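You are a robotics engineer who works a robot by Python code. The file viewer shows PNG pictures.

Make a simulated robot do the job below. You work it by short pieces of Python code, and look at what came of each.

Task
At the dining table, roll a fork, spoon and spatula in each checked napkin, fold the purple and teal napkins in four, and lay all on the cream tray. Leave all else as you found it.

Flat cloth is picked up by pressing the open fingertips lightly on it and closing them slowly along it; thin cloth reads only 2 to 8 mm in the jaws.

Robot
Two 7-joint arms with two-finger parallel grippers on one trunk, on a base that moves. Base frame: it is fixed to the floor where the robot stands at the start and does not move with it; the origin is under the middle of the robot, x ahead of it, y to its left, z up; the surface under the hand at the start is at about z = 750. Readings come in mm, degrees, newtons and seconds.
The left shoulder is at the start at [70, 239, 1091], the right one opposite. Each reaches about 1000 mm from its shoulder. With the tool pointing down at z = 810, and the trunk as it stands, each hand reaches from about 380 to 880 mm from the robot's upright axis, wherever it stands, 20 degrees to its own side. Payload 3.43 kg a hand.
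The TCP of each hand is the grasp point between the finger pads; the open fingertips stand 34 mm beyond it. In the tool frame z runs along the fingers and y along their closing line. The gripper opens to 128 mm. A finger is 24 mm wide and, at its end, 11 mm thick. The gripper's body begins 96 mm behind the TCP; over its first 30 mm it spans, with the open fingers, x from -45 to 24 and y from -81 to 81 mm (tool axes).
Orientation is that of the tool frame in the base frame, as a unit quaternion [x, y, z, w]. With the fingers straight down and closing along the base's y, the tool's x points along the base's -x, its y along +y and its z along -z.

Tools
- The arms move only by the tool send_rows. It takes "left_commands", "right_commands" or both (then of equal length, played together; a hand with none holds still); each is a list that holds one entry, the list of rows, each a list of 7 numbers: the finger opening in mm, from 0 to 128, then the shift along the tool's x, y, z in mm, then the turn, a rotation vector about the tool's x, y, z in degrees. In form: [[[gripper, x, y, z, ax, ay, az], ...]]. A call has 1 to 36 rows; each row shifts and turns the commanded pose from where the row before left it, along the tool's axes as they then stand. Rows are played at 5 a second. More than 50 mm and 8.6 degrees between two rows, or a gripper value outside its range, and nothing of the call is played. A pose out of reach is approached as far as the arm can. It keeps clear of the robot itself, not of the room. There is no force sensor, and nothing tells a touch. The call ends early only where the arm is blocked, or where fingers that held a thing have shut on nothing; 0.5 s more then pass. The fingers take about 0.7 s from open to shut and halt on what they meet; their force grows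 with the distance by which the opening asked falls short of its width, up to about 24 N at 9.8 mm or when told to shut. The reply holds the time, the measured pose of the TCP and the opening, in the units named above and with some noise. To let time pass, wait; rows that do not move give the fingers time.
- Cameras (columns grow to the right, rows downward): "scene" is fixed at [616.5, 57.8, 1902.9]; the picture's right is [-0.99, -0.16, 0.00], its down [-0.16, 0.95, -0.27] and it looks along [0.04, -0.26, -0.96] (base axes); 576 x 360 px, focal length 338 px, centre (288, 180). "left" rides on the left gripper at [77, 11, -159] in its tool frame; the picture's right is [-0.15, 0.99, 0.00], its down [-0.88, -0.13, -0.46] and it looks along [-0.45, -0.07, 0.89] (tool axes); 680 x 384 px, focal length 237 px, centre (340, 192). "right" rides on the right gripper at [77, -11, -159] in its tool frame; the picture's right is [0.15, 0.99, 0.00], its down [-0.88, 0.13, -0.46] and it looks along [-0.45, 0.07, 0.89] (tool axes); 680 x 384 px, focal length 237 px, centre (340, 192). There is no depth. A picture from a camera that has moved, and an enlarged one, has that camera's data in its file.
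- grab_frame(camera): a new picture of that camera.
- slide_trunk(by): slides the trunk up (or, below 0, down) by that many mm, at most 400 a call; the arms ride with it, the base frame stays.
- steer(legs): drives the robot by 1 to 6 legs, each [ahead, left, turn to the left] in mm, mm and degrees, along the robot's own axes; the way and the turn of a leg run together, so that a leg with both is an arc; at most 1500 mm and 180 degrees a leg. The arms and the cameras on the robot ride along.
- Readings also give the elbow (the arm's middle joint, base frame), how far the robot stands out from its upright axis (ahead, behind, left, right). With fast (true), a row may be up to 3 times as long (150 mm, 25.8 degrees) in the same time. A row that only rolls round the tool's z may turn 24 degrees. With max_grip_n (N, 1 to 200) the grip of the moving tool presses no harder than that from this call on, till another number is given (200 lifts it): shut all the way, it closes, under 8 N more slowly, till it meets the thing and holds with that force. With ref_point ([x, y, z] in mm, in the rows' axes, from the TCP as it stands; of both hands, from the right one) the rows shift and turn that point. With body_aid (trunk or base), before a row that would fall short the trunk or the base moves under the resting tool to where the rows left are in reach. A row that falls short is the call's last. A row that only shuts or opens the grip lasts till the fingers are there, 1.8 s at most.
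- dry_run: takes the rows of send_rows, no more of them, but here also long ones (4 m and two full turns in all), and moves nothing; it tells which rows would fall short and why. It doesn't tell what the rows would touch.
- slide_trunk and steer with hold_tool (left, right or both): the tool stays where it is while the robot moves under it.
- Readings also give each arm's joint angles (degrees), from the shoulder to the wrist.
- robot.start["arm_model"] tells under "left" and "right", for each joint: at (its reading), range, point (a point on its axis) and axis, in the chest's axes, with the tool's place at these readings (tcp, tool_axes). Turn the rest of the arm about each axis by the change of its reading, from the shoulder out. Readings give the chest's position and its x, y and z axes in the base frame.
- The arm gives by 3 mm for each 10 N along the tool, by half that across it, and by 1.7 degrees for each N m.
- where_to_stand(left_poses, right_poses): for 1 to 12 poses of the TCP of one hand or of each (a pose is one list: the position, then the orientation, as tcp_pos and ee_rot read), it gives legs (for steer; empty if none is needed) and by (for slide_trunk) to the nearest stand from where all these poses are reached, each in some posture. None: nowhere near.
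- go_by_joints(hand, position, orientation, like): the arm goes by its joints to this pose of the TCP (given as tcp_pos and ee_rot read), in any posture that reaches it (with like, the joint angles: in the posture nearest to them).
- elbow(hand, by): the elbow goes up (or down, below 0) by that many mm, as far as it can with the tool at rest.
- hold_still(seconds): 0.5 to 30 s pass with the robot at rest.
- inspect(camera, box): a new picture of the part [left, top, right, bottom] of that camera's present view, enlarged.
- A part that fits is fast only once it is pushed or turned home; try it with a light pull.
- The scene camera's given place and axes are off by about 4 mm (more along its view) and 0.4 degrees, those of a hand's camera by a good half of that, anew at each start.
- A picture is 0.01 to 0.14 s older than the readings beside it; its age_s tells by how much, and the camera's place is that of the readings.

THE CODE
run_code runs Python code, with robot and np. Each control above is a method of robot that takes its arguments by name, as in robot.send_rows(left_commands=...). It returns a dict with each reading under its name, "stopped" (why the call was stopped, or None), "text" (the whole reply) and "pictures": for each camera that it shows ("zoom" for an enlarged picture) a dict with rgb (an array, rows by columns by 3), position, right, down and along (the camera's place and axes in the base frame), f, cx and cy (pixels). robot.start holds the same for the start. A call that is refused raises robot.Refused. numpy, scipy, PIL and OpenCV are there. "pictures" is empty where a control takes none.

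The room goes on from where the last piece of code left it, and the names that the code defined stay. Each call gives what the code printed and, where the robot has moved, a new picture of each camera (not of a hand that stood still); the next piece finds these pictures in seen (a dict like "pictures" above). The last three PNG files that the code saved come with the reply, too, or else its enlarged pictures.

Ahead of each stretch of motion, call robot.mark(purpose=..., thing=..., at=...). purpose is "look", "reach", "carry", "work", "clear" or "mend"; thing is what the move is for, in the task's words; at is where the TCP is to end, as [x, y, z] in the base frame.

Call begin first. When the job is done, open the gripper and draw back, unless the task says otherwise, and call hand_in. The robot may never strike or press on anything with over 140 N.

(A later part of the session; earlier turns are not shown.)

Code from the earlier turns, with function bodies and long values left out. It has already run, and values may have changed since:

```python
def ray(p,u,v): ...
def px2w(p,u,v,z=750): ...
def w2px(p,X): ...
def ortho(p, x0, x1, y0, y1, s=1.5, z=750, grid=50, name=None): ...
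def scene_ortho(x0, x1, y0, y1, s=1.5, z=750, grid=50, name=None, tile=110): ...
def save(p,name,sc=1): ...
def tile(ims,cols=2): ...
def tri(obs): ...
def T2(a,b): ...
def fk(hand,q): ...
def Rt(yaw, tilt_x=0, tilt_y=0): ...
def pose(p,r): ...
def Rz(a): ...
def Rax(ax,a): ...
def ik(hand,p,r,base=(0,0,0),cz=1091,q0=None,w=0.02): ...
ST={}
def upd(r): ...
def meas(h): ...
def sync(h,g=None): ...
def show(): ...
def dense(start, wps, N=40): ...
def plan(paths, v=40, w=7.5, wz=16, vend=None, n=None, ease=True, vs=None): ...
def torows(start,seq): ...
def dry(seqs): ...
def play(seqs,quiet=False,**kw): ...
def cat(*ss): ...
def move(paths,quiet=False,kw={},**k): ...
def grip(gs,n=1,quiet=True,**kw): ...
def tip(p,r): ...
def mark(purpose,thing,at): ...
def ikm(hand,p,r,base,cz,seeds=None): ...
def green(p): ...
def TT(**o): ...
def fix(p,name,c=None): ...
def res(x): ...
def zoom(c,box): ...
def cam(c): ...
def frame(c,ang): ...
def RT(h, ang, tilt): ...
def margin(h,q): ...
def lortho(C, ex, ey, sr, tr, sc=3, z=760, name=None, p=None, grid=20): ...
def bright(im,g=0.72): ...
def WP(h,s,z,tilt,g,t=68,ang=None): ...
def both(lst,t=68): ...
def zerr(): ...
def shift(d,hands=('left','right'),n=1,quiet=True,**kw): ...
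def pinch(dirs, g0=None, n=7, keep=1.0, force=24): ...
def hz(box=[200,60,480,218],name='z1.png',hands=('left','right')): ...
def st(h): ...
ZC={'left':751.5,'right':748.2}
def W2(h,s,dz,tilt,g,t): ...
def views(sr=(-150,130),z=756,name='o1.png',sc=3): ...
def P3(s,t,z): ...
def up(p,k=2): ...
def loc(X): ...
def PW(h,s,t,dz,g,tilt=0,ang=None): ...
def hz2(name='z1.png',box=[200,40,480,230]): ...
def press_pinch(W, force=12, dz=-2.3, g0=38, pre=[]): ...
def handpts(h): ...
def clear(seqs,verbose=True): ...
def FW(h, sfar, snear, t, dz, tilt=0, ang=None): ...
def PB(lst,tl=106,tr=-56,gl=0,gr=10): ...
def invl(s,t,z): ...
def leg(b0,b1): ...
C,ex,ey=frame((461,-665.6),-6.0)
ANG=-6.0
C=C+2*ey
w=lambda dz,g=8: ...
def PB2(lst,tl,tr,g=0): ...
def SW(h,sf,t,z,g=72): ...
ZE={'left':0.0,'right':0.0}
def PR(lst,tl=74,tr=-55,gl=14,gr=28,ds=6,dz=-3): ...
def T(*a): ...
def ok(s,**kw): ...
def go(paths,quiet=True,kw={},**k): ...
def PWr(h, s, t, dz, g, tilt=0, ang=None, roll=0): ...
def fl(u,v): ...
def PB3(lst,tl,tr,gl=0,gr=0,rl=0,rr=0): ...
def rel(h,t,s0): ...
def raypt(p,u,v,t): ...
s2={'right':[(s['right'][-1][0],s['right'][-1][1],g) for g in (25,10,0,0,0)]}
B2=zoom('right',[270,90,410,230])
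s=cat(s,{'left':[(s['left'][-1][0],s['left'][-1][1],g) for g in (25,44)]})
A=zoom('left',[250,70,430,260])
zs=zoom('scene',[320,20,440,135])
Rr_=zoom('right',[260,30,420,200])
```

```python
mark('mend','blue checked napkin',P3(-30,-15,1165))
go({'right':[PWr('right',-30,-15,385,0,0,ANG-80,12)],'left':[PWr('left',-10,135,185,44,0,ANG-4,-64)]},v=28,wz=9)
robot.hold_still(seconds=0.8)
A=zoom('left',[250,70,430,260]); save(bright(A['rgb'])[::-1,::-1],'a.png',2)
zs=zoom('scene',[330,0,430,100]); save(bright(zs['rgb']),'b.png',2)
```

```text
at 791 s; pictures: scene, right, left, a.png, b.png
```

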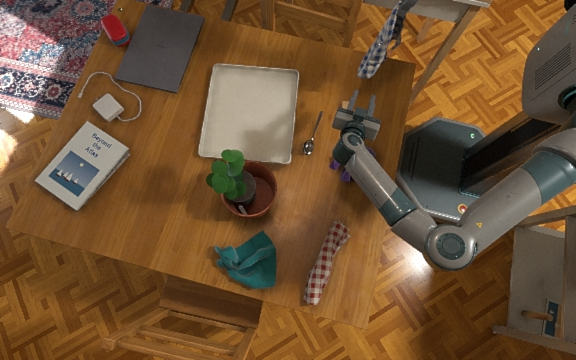

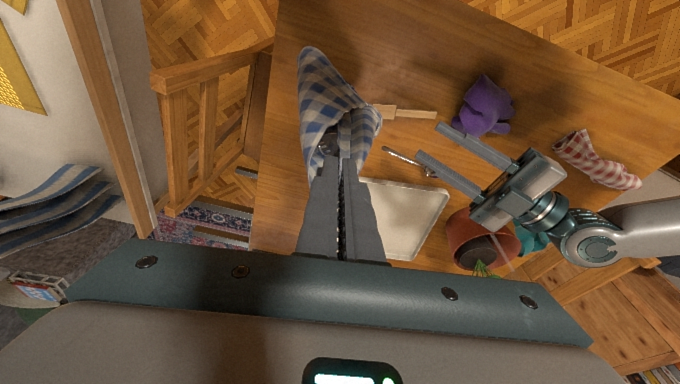

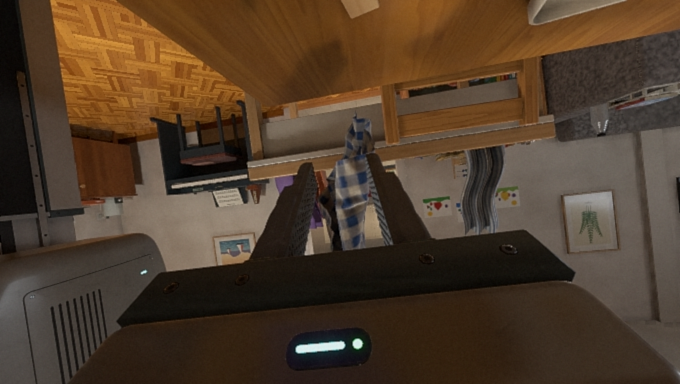

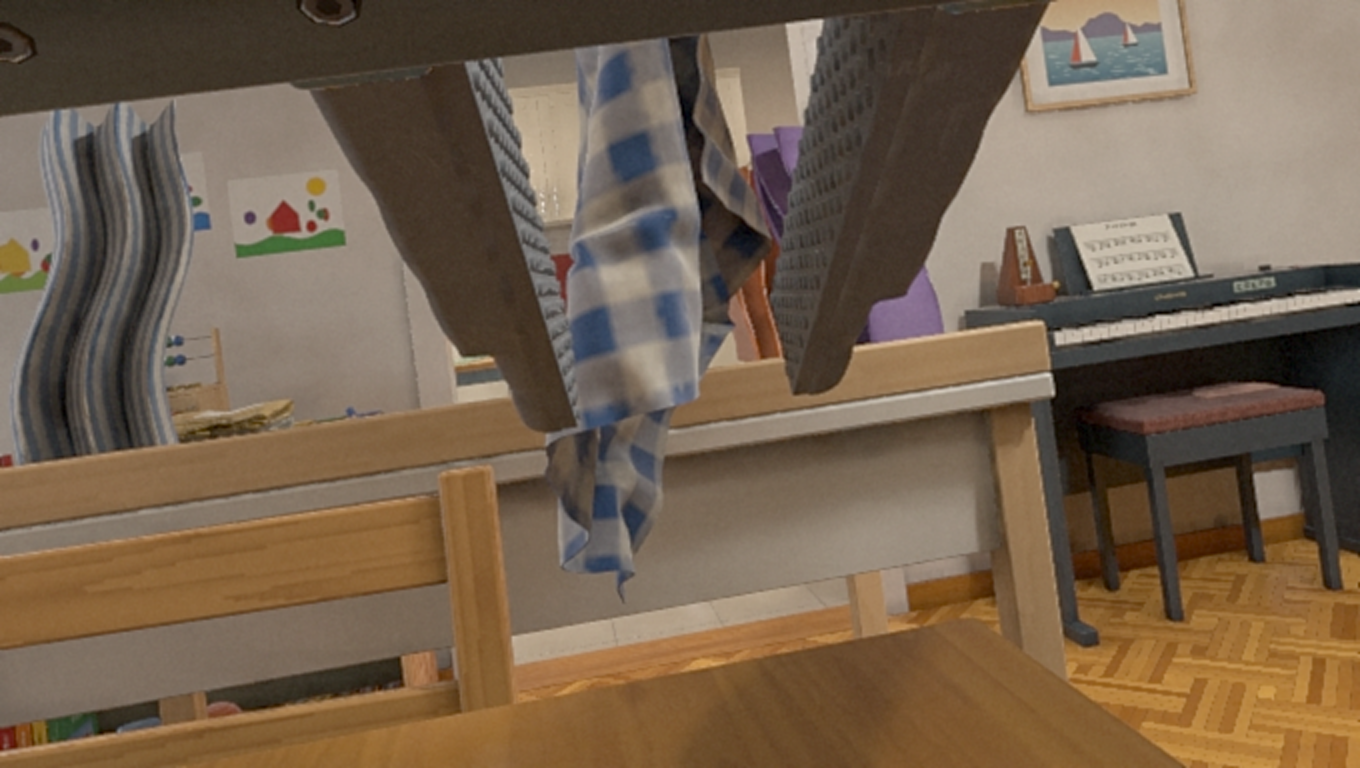

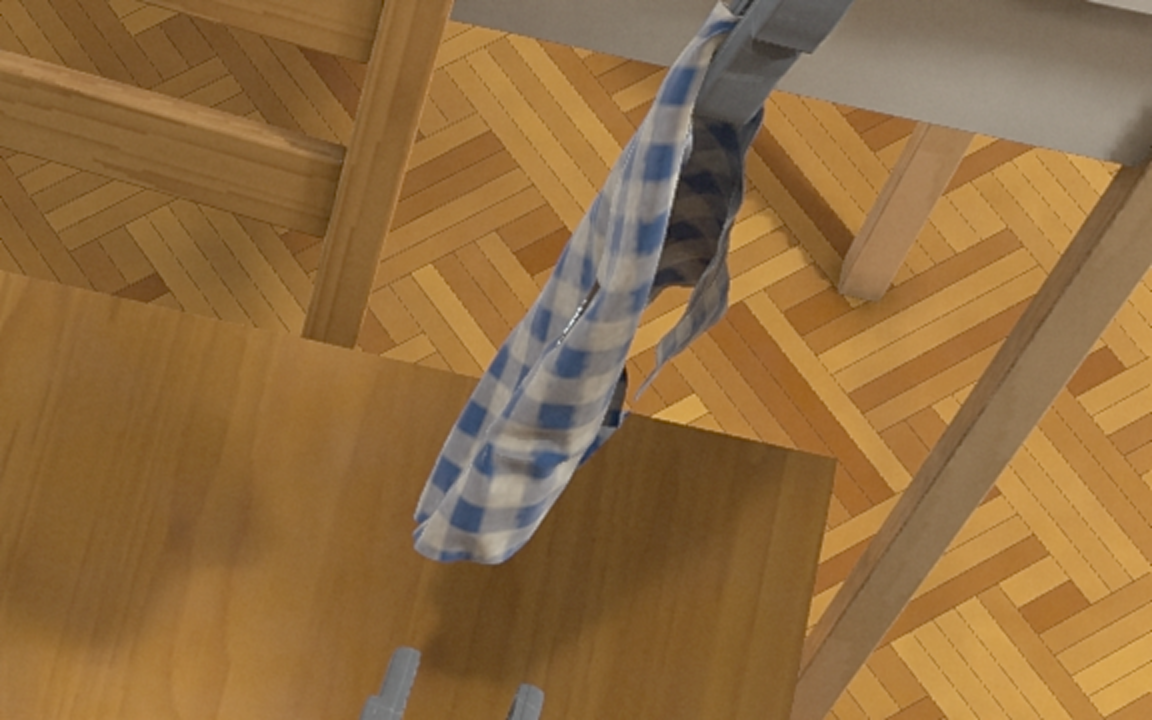

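```python
A=zoom('left',[300,100,400,220]); save(bright(A['rgb'])[::-1,::-1],'b.png',2)
mark('mend','blue checked napkin',P3(-65,110,930))
go({'left':[PWr('left',-62,95,172,44,0,ANG+22,-64)]},v=28)
B=zoom('left',[270,90,420,240]); save(bright(B['rgb'])[::-1,::-1],'a.png',2)
```

```text
at 795 s; pictures: scene, left, b.png, a.png
```

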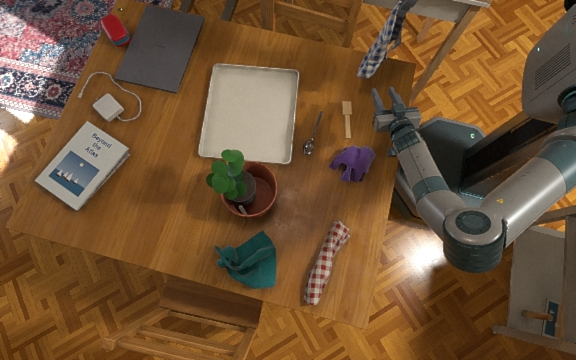

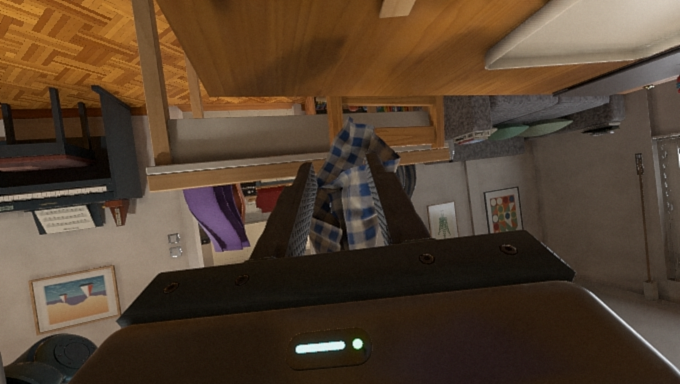

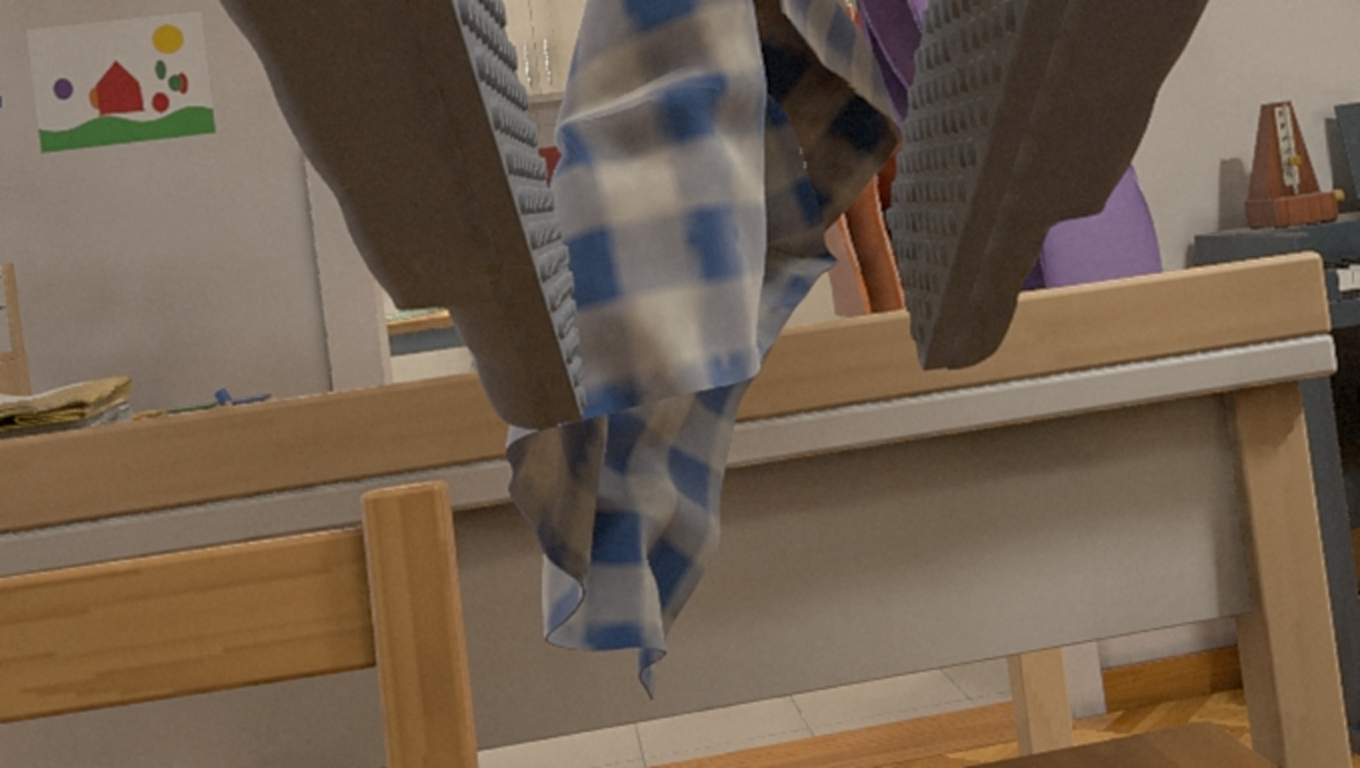

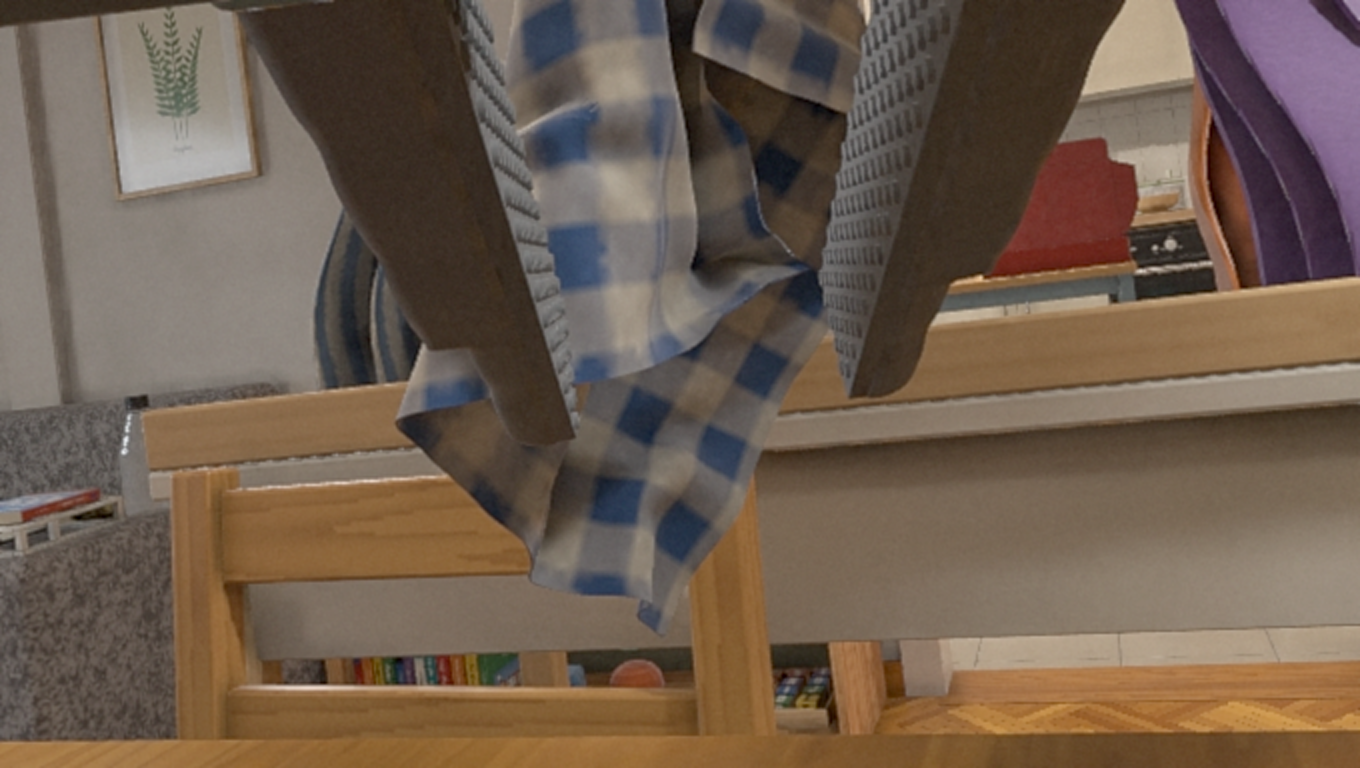

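```python
for nm,a,b in [('FL',(836,260),(813,268)),('side',(757,372),(662,360)),('flap edge',(806,160),(757,190)),('flap edge2',(772,92),(710,95)),('TR',(783,8),(693,52)),('TL',(652,698),(661,635)),('fold',(510,428),(398,422))]:
    print(nm,end=' '); T((A,*fl(a[0]/2,a[1]/2)),(B,*fl(b[0]/2,b[1]/2)))
zs=zoom('scene',[330,0,430,100]); T((zs,626/2,413/2),(B,*fl(813/2,268/2))); T((zs,638/2,400/2),(B,*fl(693/2,52/2)))
```

```text
FL [-53.8 -23.7 183.4] [0.3 0.3]
side [-24.8  21.8 165.5] [1.1 1.1]
flap edge [-46.2  -5.8 206.8] [1.8 1.8]
flap edge2 [-39.3   3.  227.1] [2.5 2.5]
TR [-41.1  17.1 240. ] [1.5 1.5]
TL [  4.1 -26.4  85.4] [0.2 0.2]
fold [ 27.1  55.3 163. ] [1.4 1.4]
[-55.  -23.6 183.6] [1.3 1.3]
[-46.5  15.2 240.5] [6. 6.]
at 795 s; pictures: 1137_zoom.png
```

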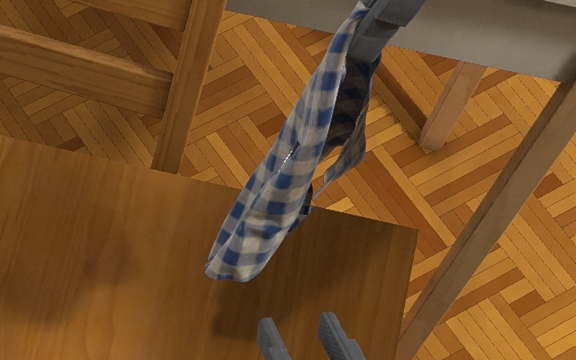

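```python
print(ST["right joints allow a turn about the tool's z of"])
mark('mend','blue checked napkin',P3(-120,30,940))
s=plan({'right':[PWr('right',-25,-10,385,0,0,ANG-115,12),PWr('right',-20,-5,385,0,0,ANG-150,12)],
        'left':[PWr('left',-95,80,180,40,0,ANG+46,-70),PWr('left',-105,38,188,36,0,ANG+70,-74)]},v=25,wz=8)
ok(s); play(s,quiet=True)
robot.hold_still(seconds=0.8)
A=zoom('left',[270,90,420,240]); save(bright(A['rgb'])[::-1,::-1],'a.png',2)
print(np.array(fl(*w2px(A,P3(-37,14.5,933))))*2)
zs=zoom('scene',[330,0,430,100]); save(bright(zs['rgb']),'b.png',2); print(w2px(zs,P3(-37,14.5,933))*2)
```

```text
[130.0, -250.0]
left hand would fall short: row 5, 6, 7, 8, 9, 10, 11 (row 5: joint 4 at its end (1 is at the shoulder); short by 8.0 mm and 4.0 degrees; the last pose is in reach with the trunk moved by 100.0 mm; with body_aid the robot looks for a place from which the rows are in reach)
Traceback (most recent call last):
  File "code231", line 5, in <module>
    ok(s); play(s,quiet=True)
    ~~^^^
  File "code149", line 5, in ok
    if 'short' in t or 'every row is in reach' not in t: print(t); raise RuntimeError('not in reach')
                                                                   ^^^^^^^^^^^^^^^^^^^^^^^^^^^^^^^^^^
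RuntimeError: not in reach
at 795 s; pictures: scene
```

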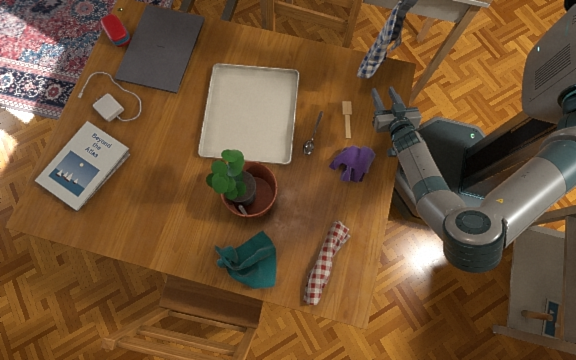

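```python
mark('mend','blue checked napkin',P3(-62,90,945))
s=plan({'right':[PWr('right',-15,-12,385,0,0,ANG-135,12),PWr('right',0,-10,385,0,0,ANG-190,12)],
        'left':[PWr('left',-58,88,180,40,0,ANG+32,-70),PWr('left',-46,72,188,36,0,ANG+39,-74)]},v=25,wz=8)
ok(s); play(s,quiet=True)
robot.hold_still(seconds=0.8)
A=zoom('left',[270,90,420,240]); save(bright(A['rgb'])[::-1,::-1],'a.png',2)
print(np.array(fl(*w2px(A,P3(0,15.6,933))))*2)
zs=zoom('scene',[320,0,420,100]); save(bright(zs['rgb']),'b.png',2); print(w2px(zs,P3(0,15.6,933))*2)
```

```text
[694.04681655 410.86302562]
[560.73713954 458.08864963]
at 800 s; pictures: scene, right, left, a.png, b.png
```

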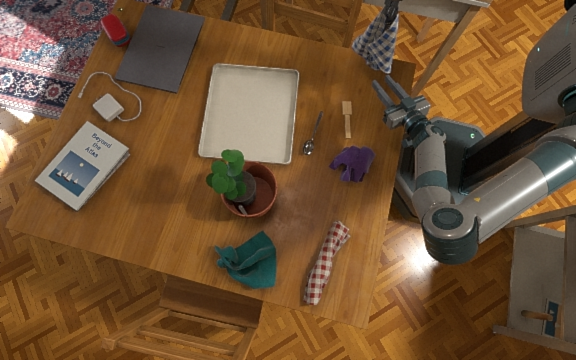

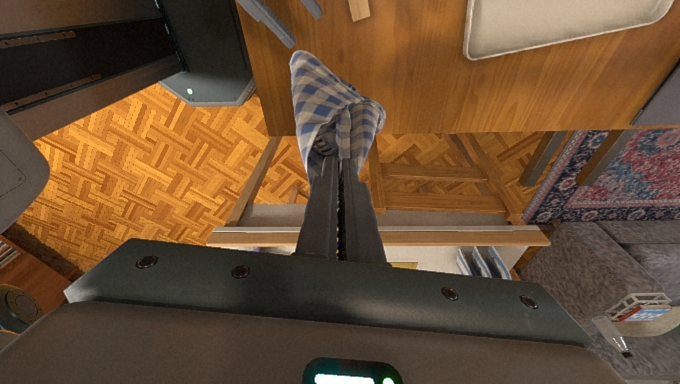

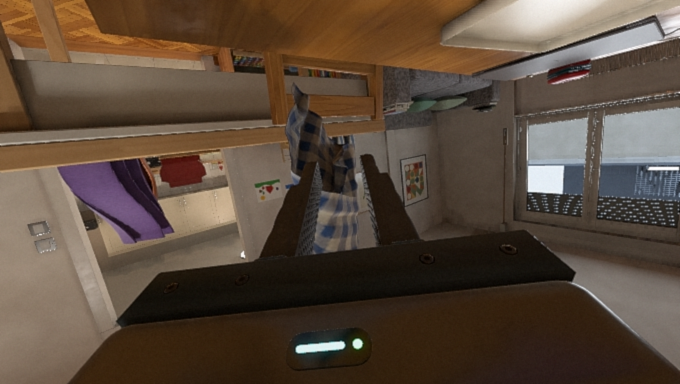

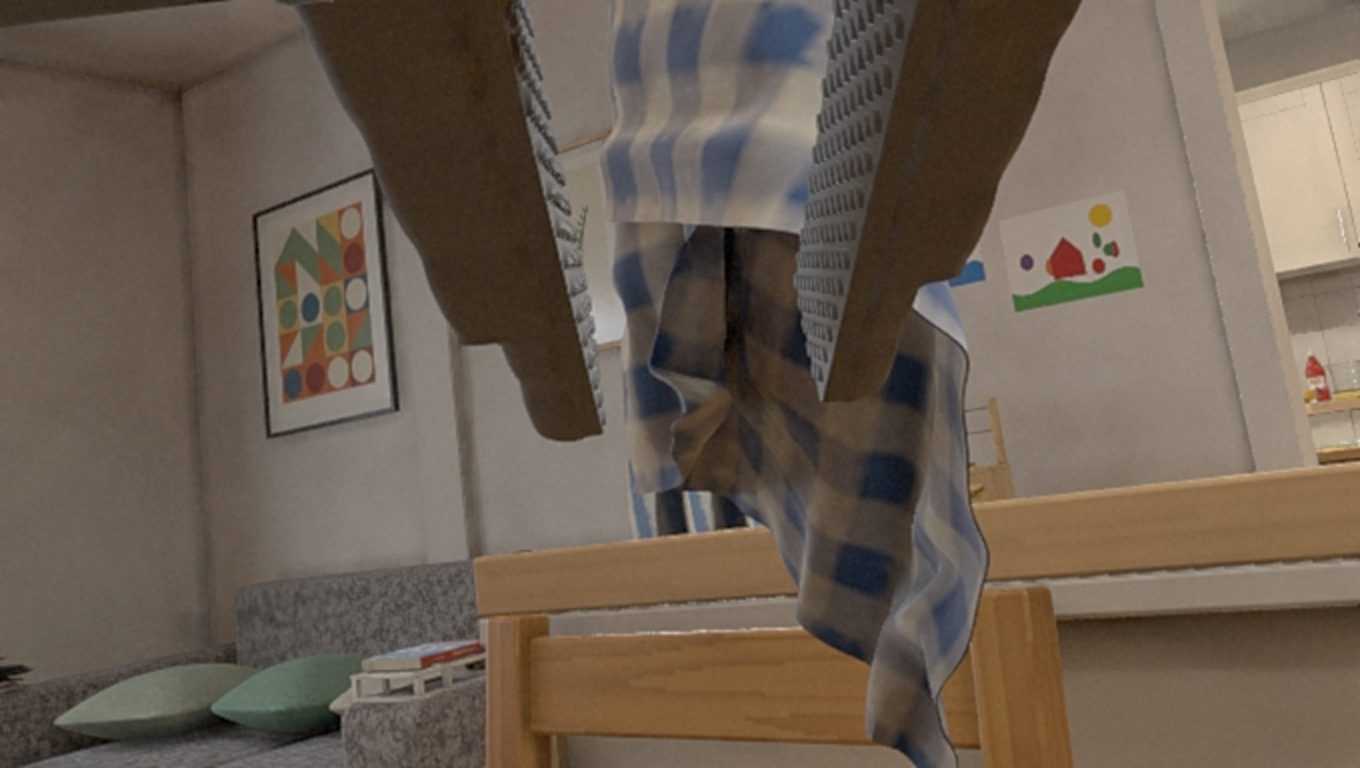

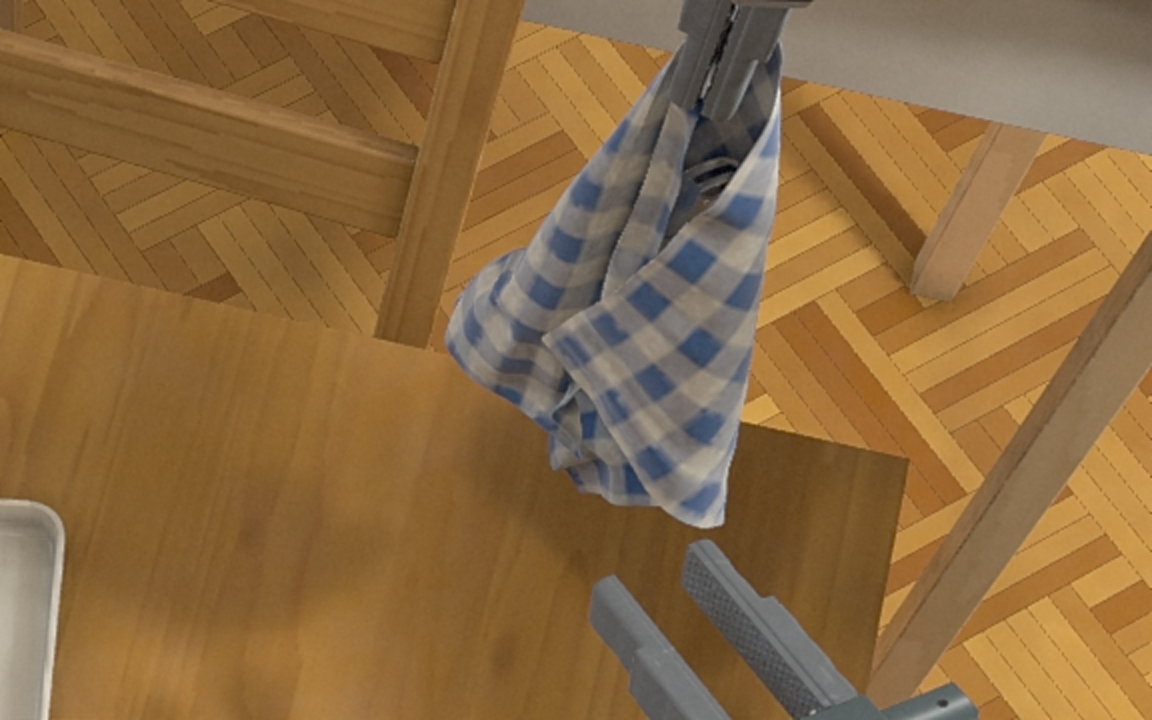

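```python
X=T((A,*fl(735/2,400/2)),(zs,578/2,457/2)); T((A,*fl(612/2,222/2)),(zs,545/2,337/2)); T((A,*fl(968/2,350/2)),(zs,722/2,525/2))
d=np.array([np.sin(np.radians(39)),-np.cos(np.radians(39))])
q=X[:2]+21*d+np.array([3,2.5])
s=plan({'left':[PWr('left',q[0],q[1],X[2]-3,36,0,ANG+39,-76)]},v=18)
s2={'left':[(s['left'][-1][0],s['left'][-1][1],g) for g in (22,8,0,0,0)]}
play(ok(cat(s,s2)),quiet=True,max_grip_n=12); print(q,ST['left_opening'])
A=zoom('left',[270,90,420,240]); save(bright(A['rgb'])[::-1,::-1],'a.png',2)
zs=zoom('scene',[320,0,420,100]); save(bright(zs['rgb']),'b.png',2)
```

```text
[ -8.4  12.5 183.6] [1.1 1.1]
[ 26.1   0.  237.1] [3.5 3.5]
[-76.9  32.3 184.5] [0.9 0.9]
[ 7.81572821 -1.32006519] 1.7
at 805 s; pictures: scene, left, a.png, b.png
```

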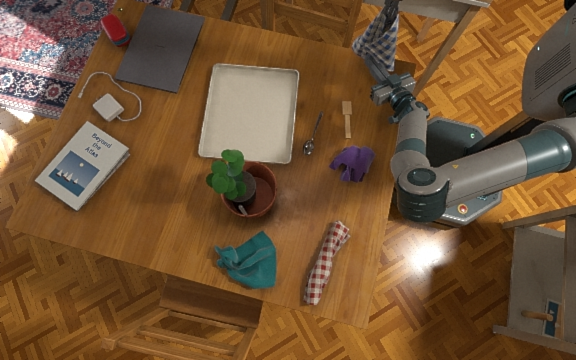

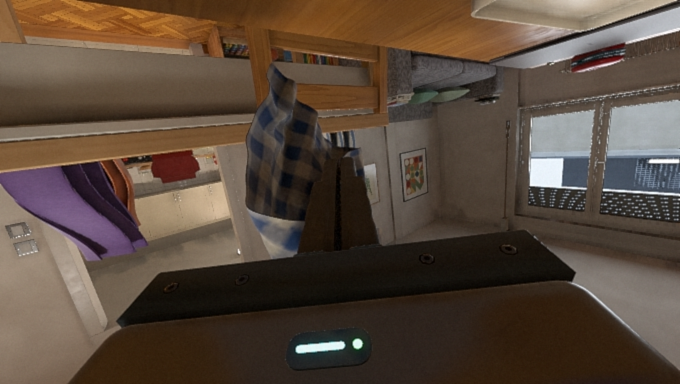

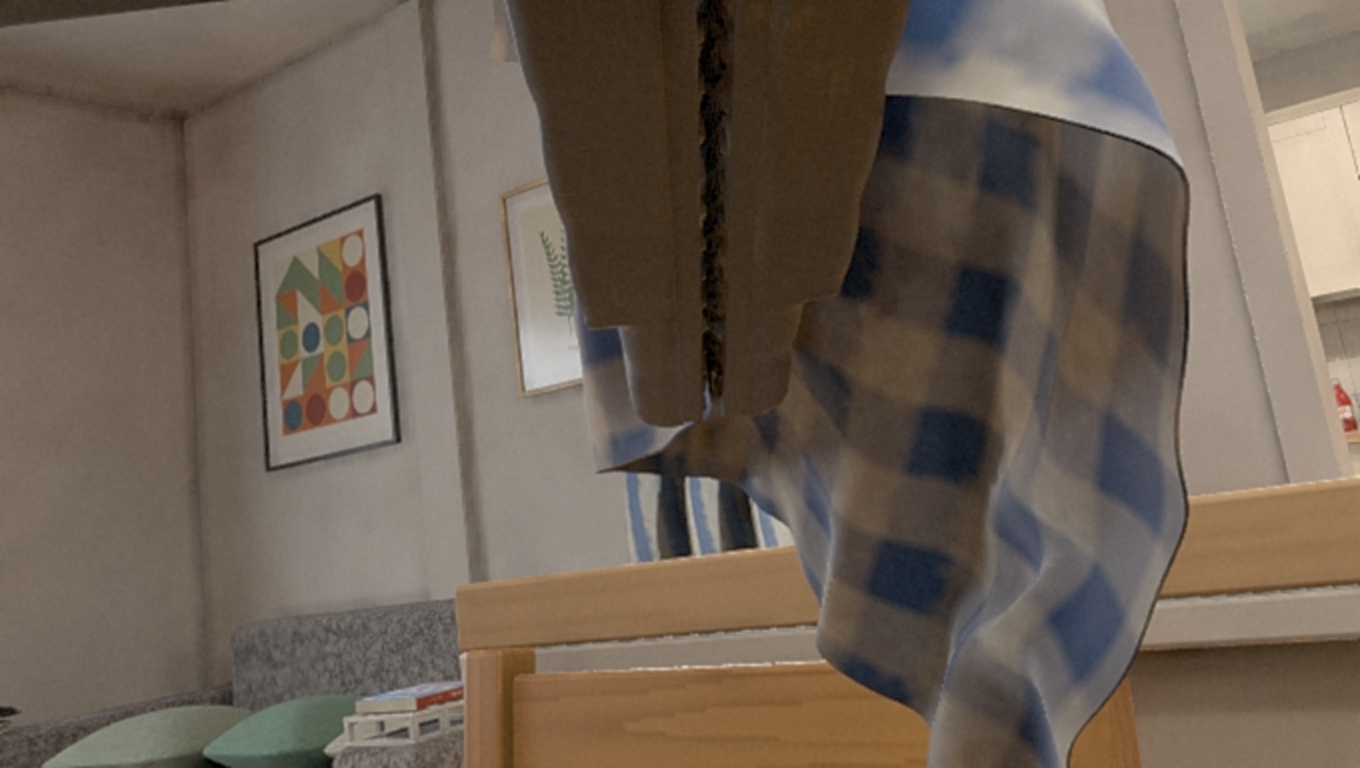

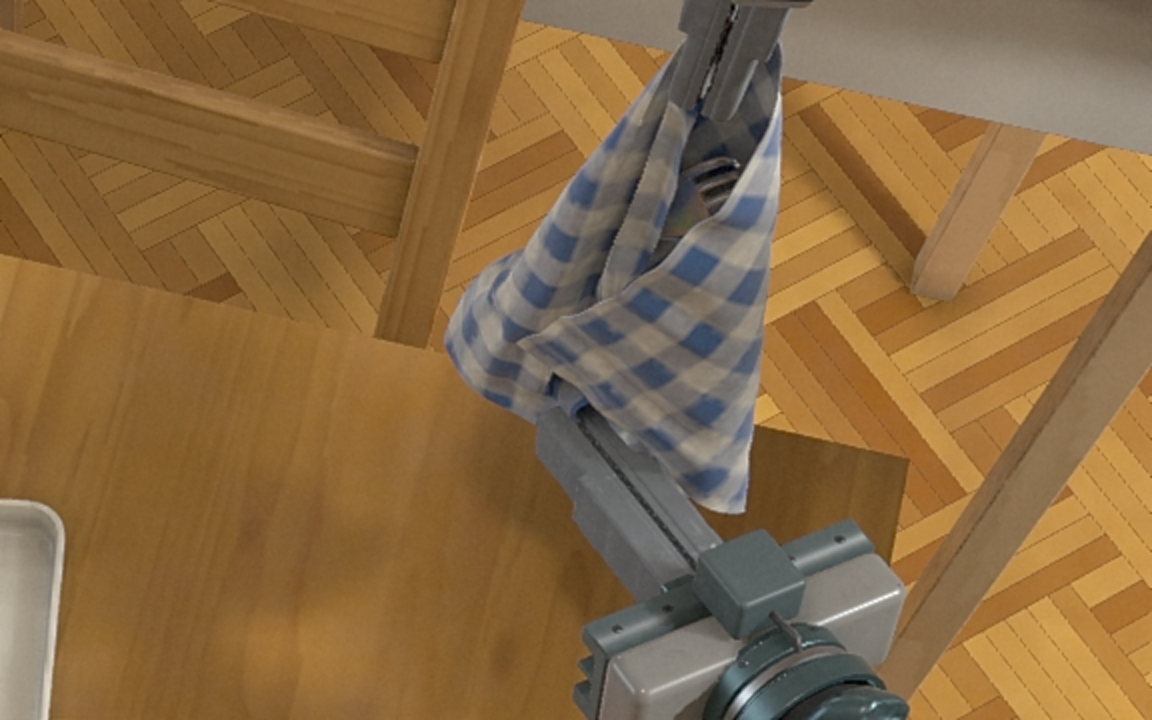

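```python
mark('mend','blue checked napkin',P3(-120,145,1090))
s=plan({'right':[PWr('right',-25,-30,375,0,0,ANG-160,12),PWr('right',-75,-80,345,0,0,ANG-115,6),PWr('right',-120,-115,315,0,0,ANG-75,0)],
        'left':[PWr('left',5,55,185,0,0,ANG+28,-70),PWr('left',-55,105,240,0,0,ANG+12,-55),PWr('left',-120,120,312,0,0,ANG,-40)]},v=28,wz=9)
ok(s); play(s,quiet=True); print(ST['left_opening'],ST['right_opening'])
robot.hold_still(seconds=0.5)
zs=zoom('scene',[350,0,470,120]); save(bright(zs['rgb']),'b.png',2)
```

```text
1.7 2.6
at 809 s; pictures: scene, right, left, b.png
```

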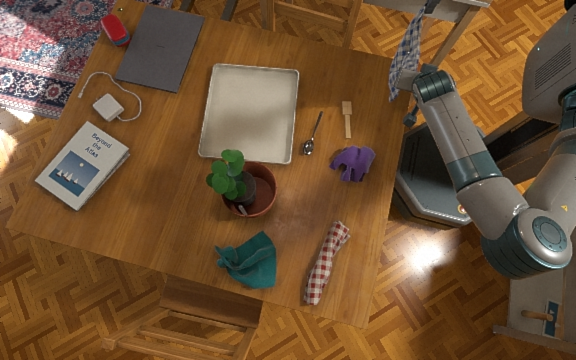

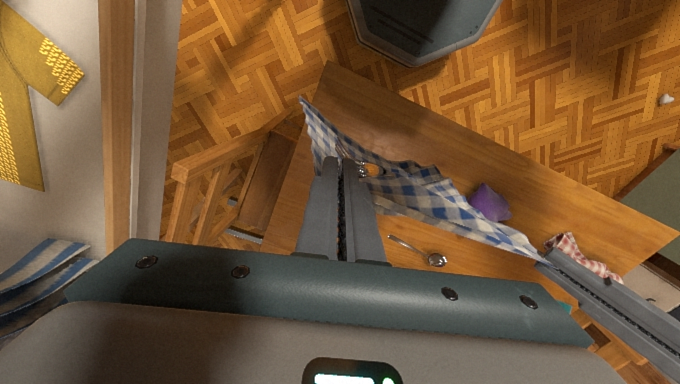

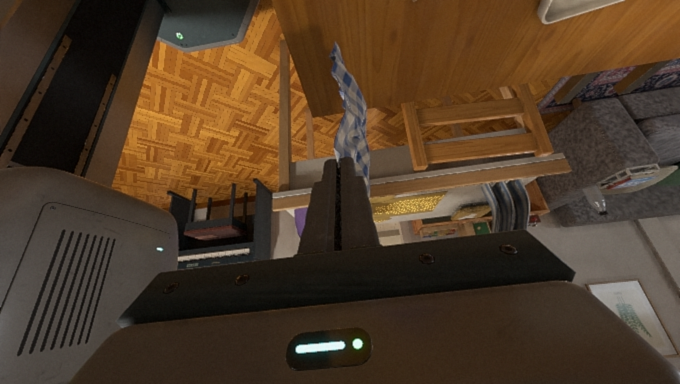

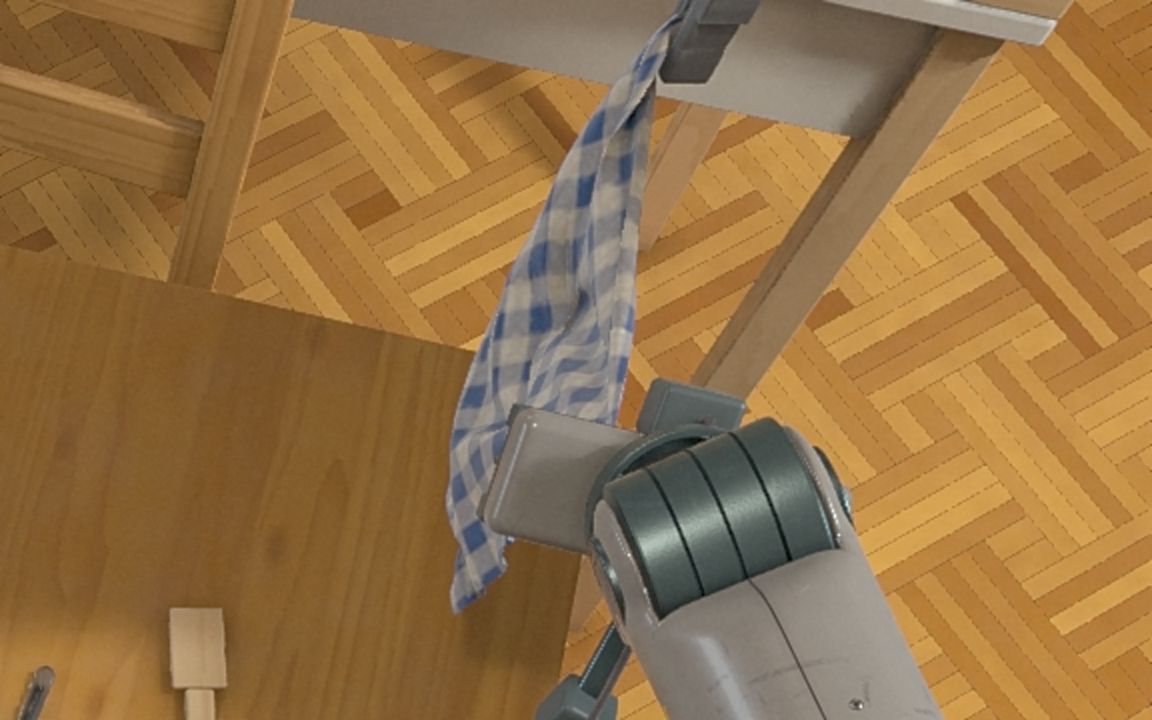

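```python
def PG(h,s,t,dz,g,a=0,roll=0,tilt=0):
    p,Rr,g=PWr(h,s,t,dz,g,0,ANG+a,roll); Rr=Rax(ey,-tilt)*Rr
    return (tip(P3(s,t,ZC[h]-ZE[h]+dz),Rr),Rr,g)
mark('mend','blue checked napkin',P3(70,125,790))
L=[(-188,292,0,-38),(-186,245,-4,-36),(-90,158,-14,-32),(8,68,-24,-28),(56,24,-28,-24),(68,10,-28,-22)]
Rr_=[(-192,285,0),(-190,228,-6),(-98,142,-18),(-6,58,-28),(40,20,-32),(50,10,-32)]
s=plan({'left':[PG('left',a,122,z,0,0,r,tl) for a,z,tl,r in L],'right':[PG('right',a,-116,z,0,-70,0,tl) for a,z,tl in Rr_]},vs=[30,20,26,26,18,10])
ok(s); print(len(s['left'])); play(s,quiet=True); print(ST['left_opening'],ST['right_opening'],zerr())
im=lortho(C,ex,ey,(-230,150),(-190,240),2.2,752,'/tmp/o1.png')
```

```text
23
1.7 2.3 {'left': (np.float64(754.8), np.float64(-0.5)), 'right': (np.float64(753.2), np.float64(0.2))}
at 815 s; pictures: scene, right, left, o1.png
```

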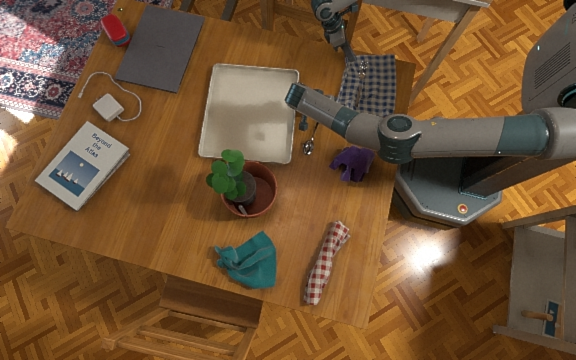

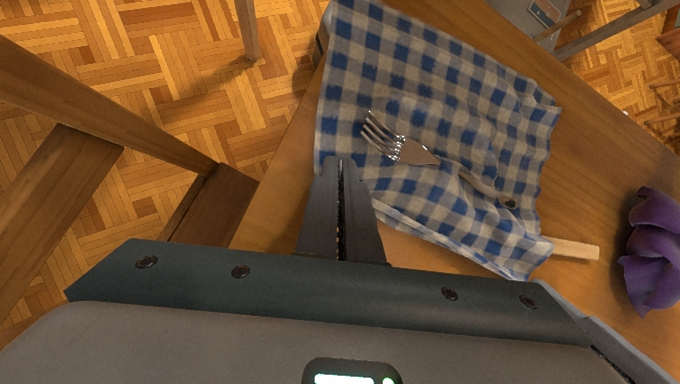

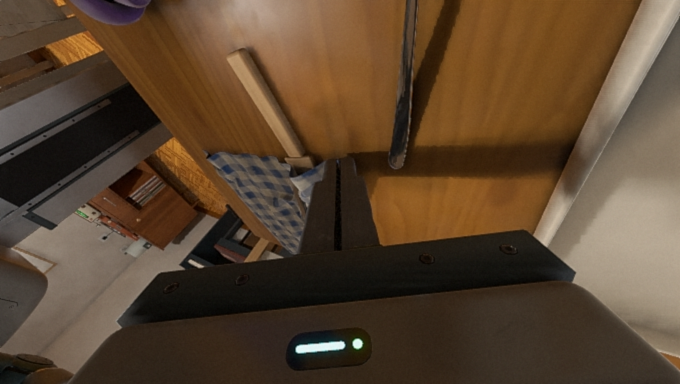

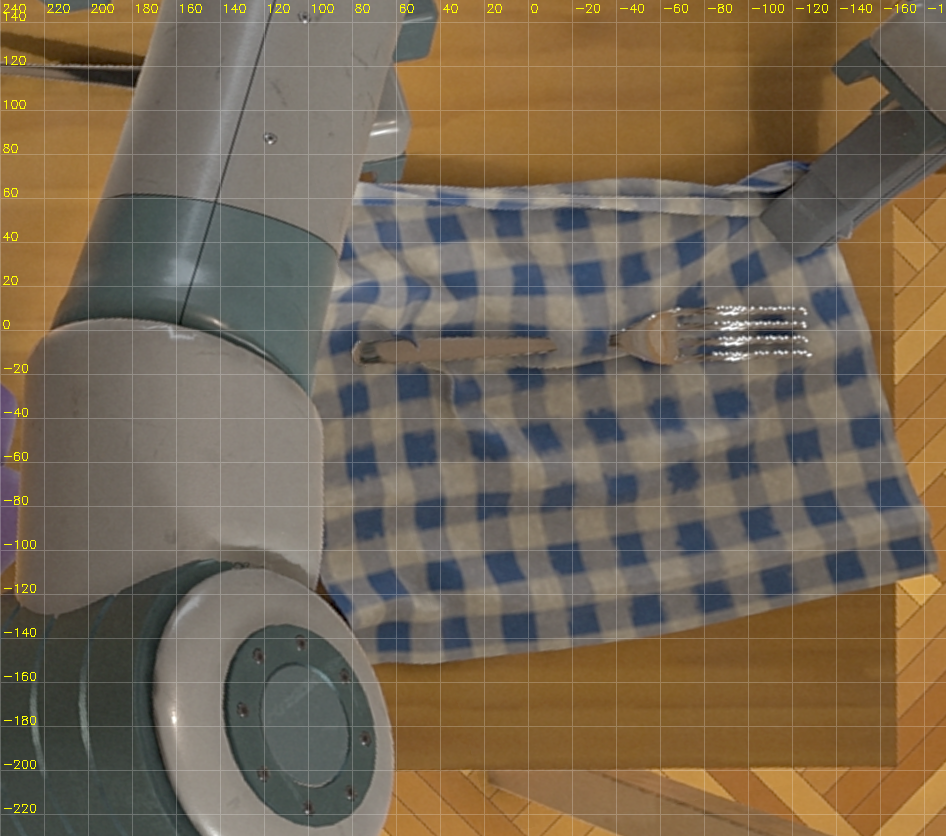

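```python
zr=zoom('right',[300,120,580,300]); save(bright(zr['rgb'])[::-1,::-1],'a.png',2)
zs=zoom('scene',[325,35,405,115]); save(bright(zs['rgb']),'b.png',2)
zl=zoom('left',[190,130,380,270]); save(bright(zl['rgb'])[::-1,::-1],'c.png',2)
```

```text
at 815 s; pictures: a.png, b.png, c.png
```

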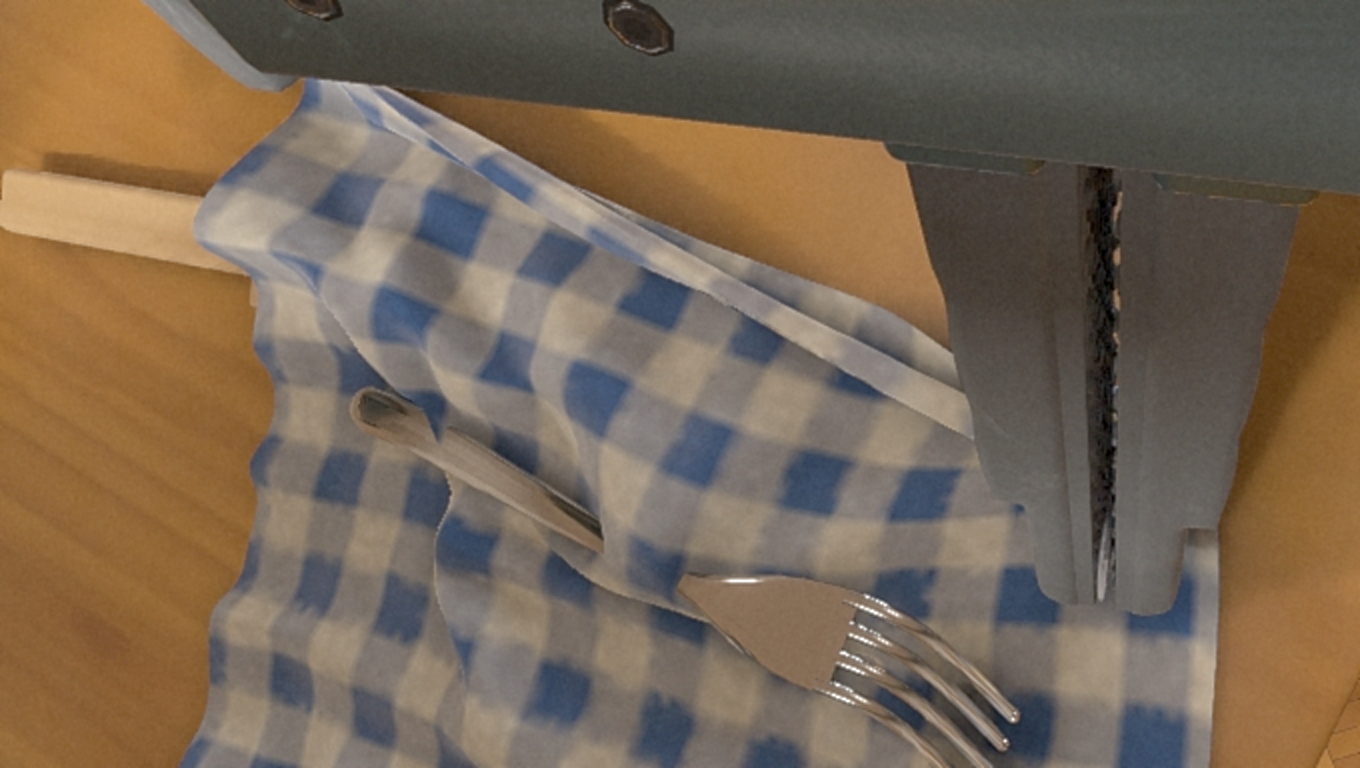

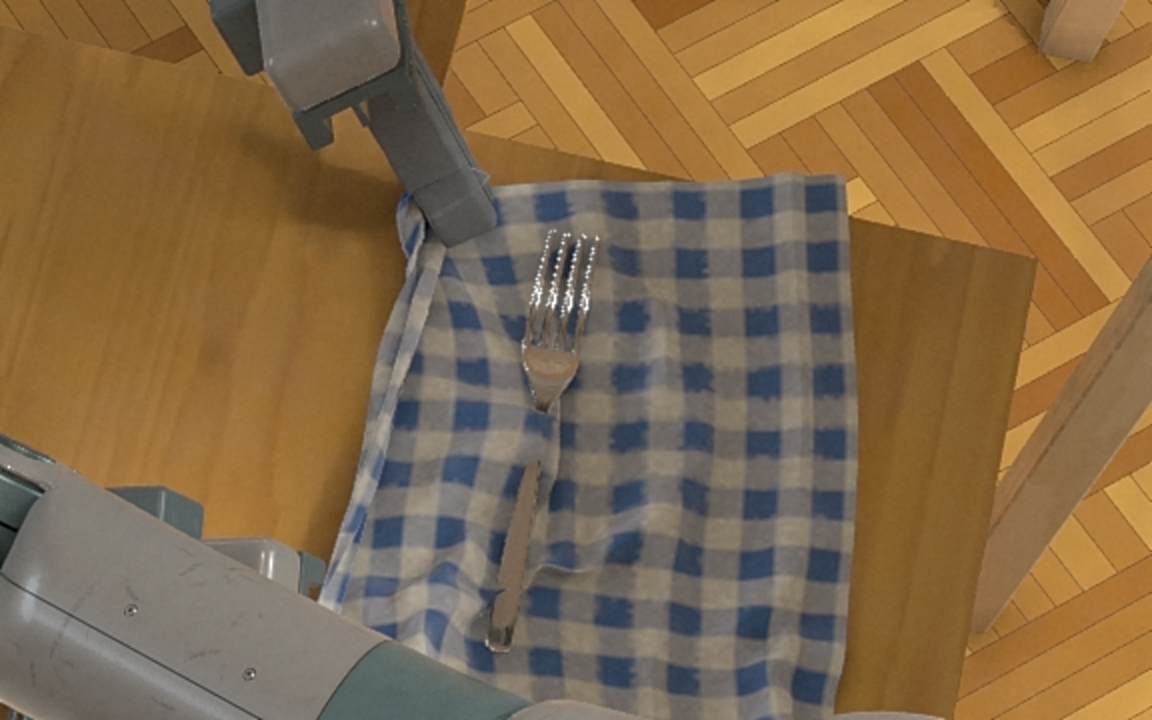

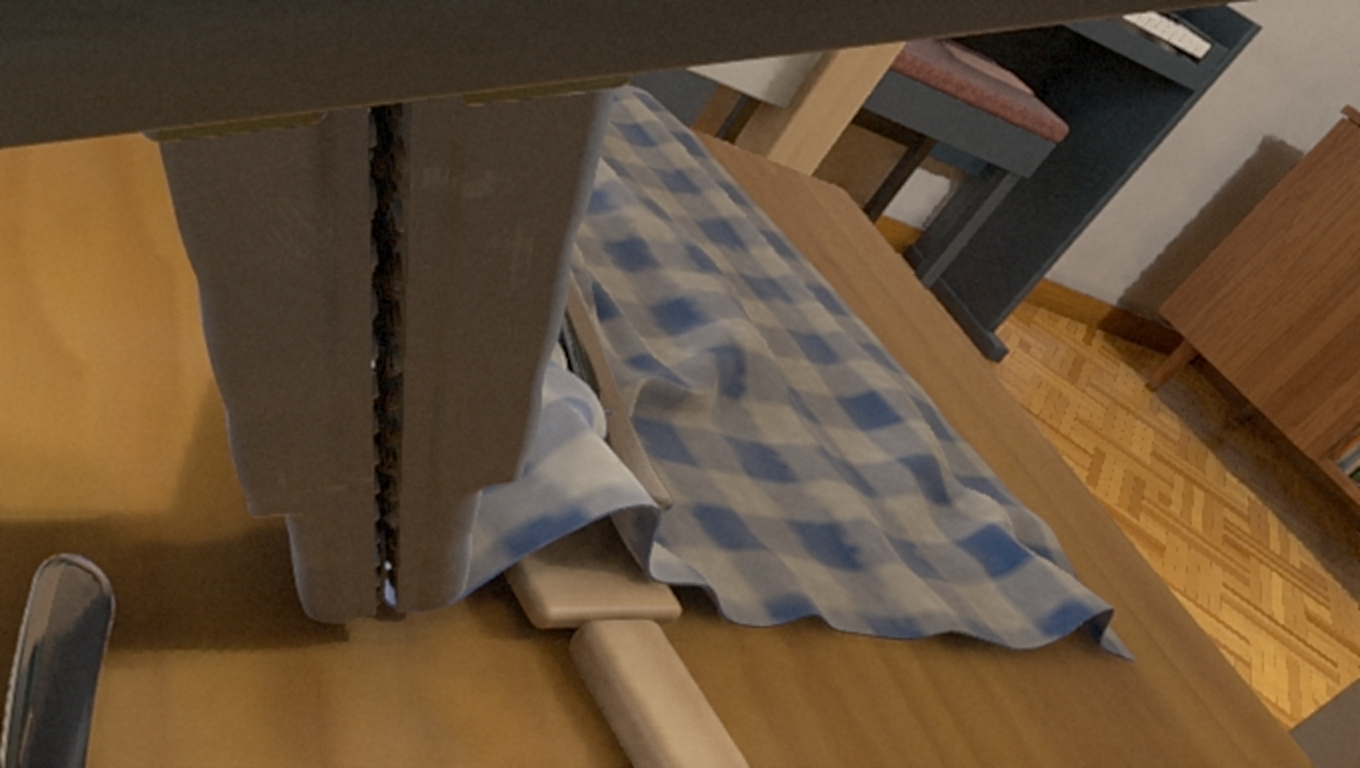

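```python
mark('mend','blue checked napkin',P3(100,-105,790))
s=plan({'left':[PG('left',78,130,11,0,0,-22,-28),PG('left',86,136,11,0,0,-22,-28)],'right':[PG('right',82,-110,14,0,-70,0,-32),PG('right',112,-102,9,0,-70,0,-32)]},v=14)
ok(s); play(s,quiet=True)
im=lortho(C,ex,ey,(-230,150),(-190,240),2.2,752,'/tmp/o1.png')
zr=zoom('right',[280,60,600,300]); save(bright(zr['rgb'])[::-1,::-1],'a.png',2)
```

```text
right hand would fall short: row 3, 4, 5, 6 (row 3: the arm is stretched; short by 6.0 mm and 0.0 degrees; no clear posture reaches the last pose from here; it does with the base 100.0 mm ahead and 0.0 to the left; it does with the tool turned by [6.0, -29.0, -5.0] degrees about the base axes; with body_aid the robot looks for a place from which the rows are in reach)
Traceback (most recent call last):
  File "code237", line 3, in <module>
    ok(s); play(s,quiet=True)
    ~~^^^
  File "code149", line 5, in ok
    if 'short' in t or 'every row is in reach' not in t: print(t); raise RuntimeError('not in reach')
                                                                   ^^^^^^^^^^^^^^^^^^^^^^^^^^^^^^^^^^
RuntimeError: not in reach
at 815 s; pictures: scene
```

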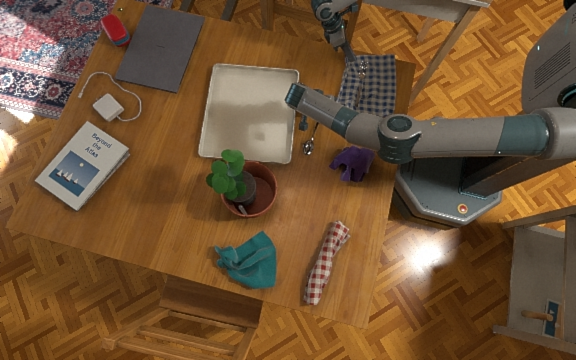

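```python
mark('mend','blue checked napkin',P3(105,-105,790))
s=plan({'left':[PG('left',77,128,11,0,0,-22,-26),PG('left',84,134,11,0,0,-22,-22)],'right':[PG('right',75,-112,20,0,-25,0,-22),PG('right',108,-106,10,0,20,0,-12)]},v=14,wz=12)
ok(s); play(s,quiet=True)
im=lortho(C,ex,ey,(-230,150),(-190,240),2.2,752,'/tmp/o1.png')
```

```text
at 819 s; pictures: scene, right, left, o1.png
```

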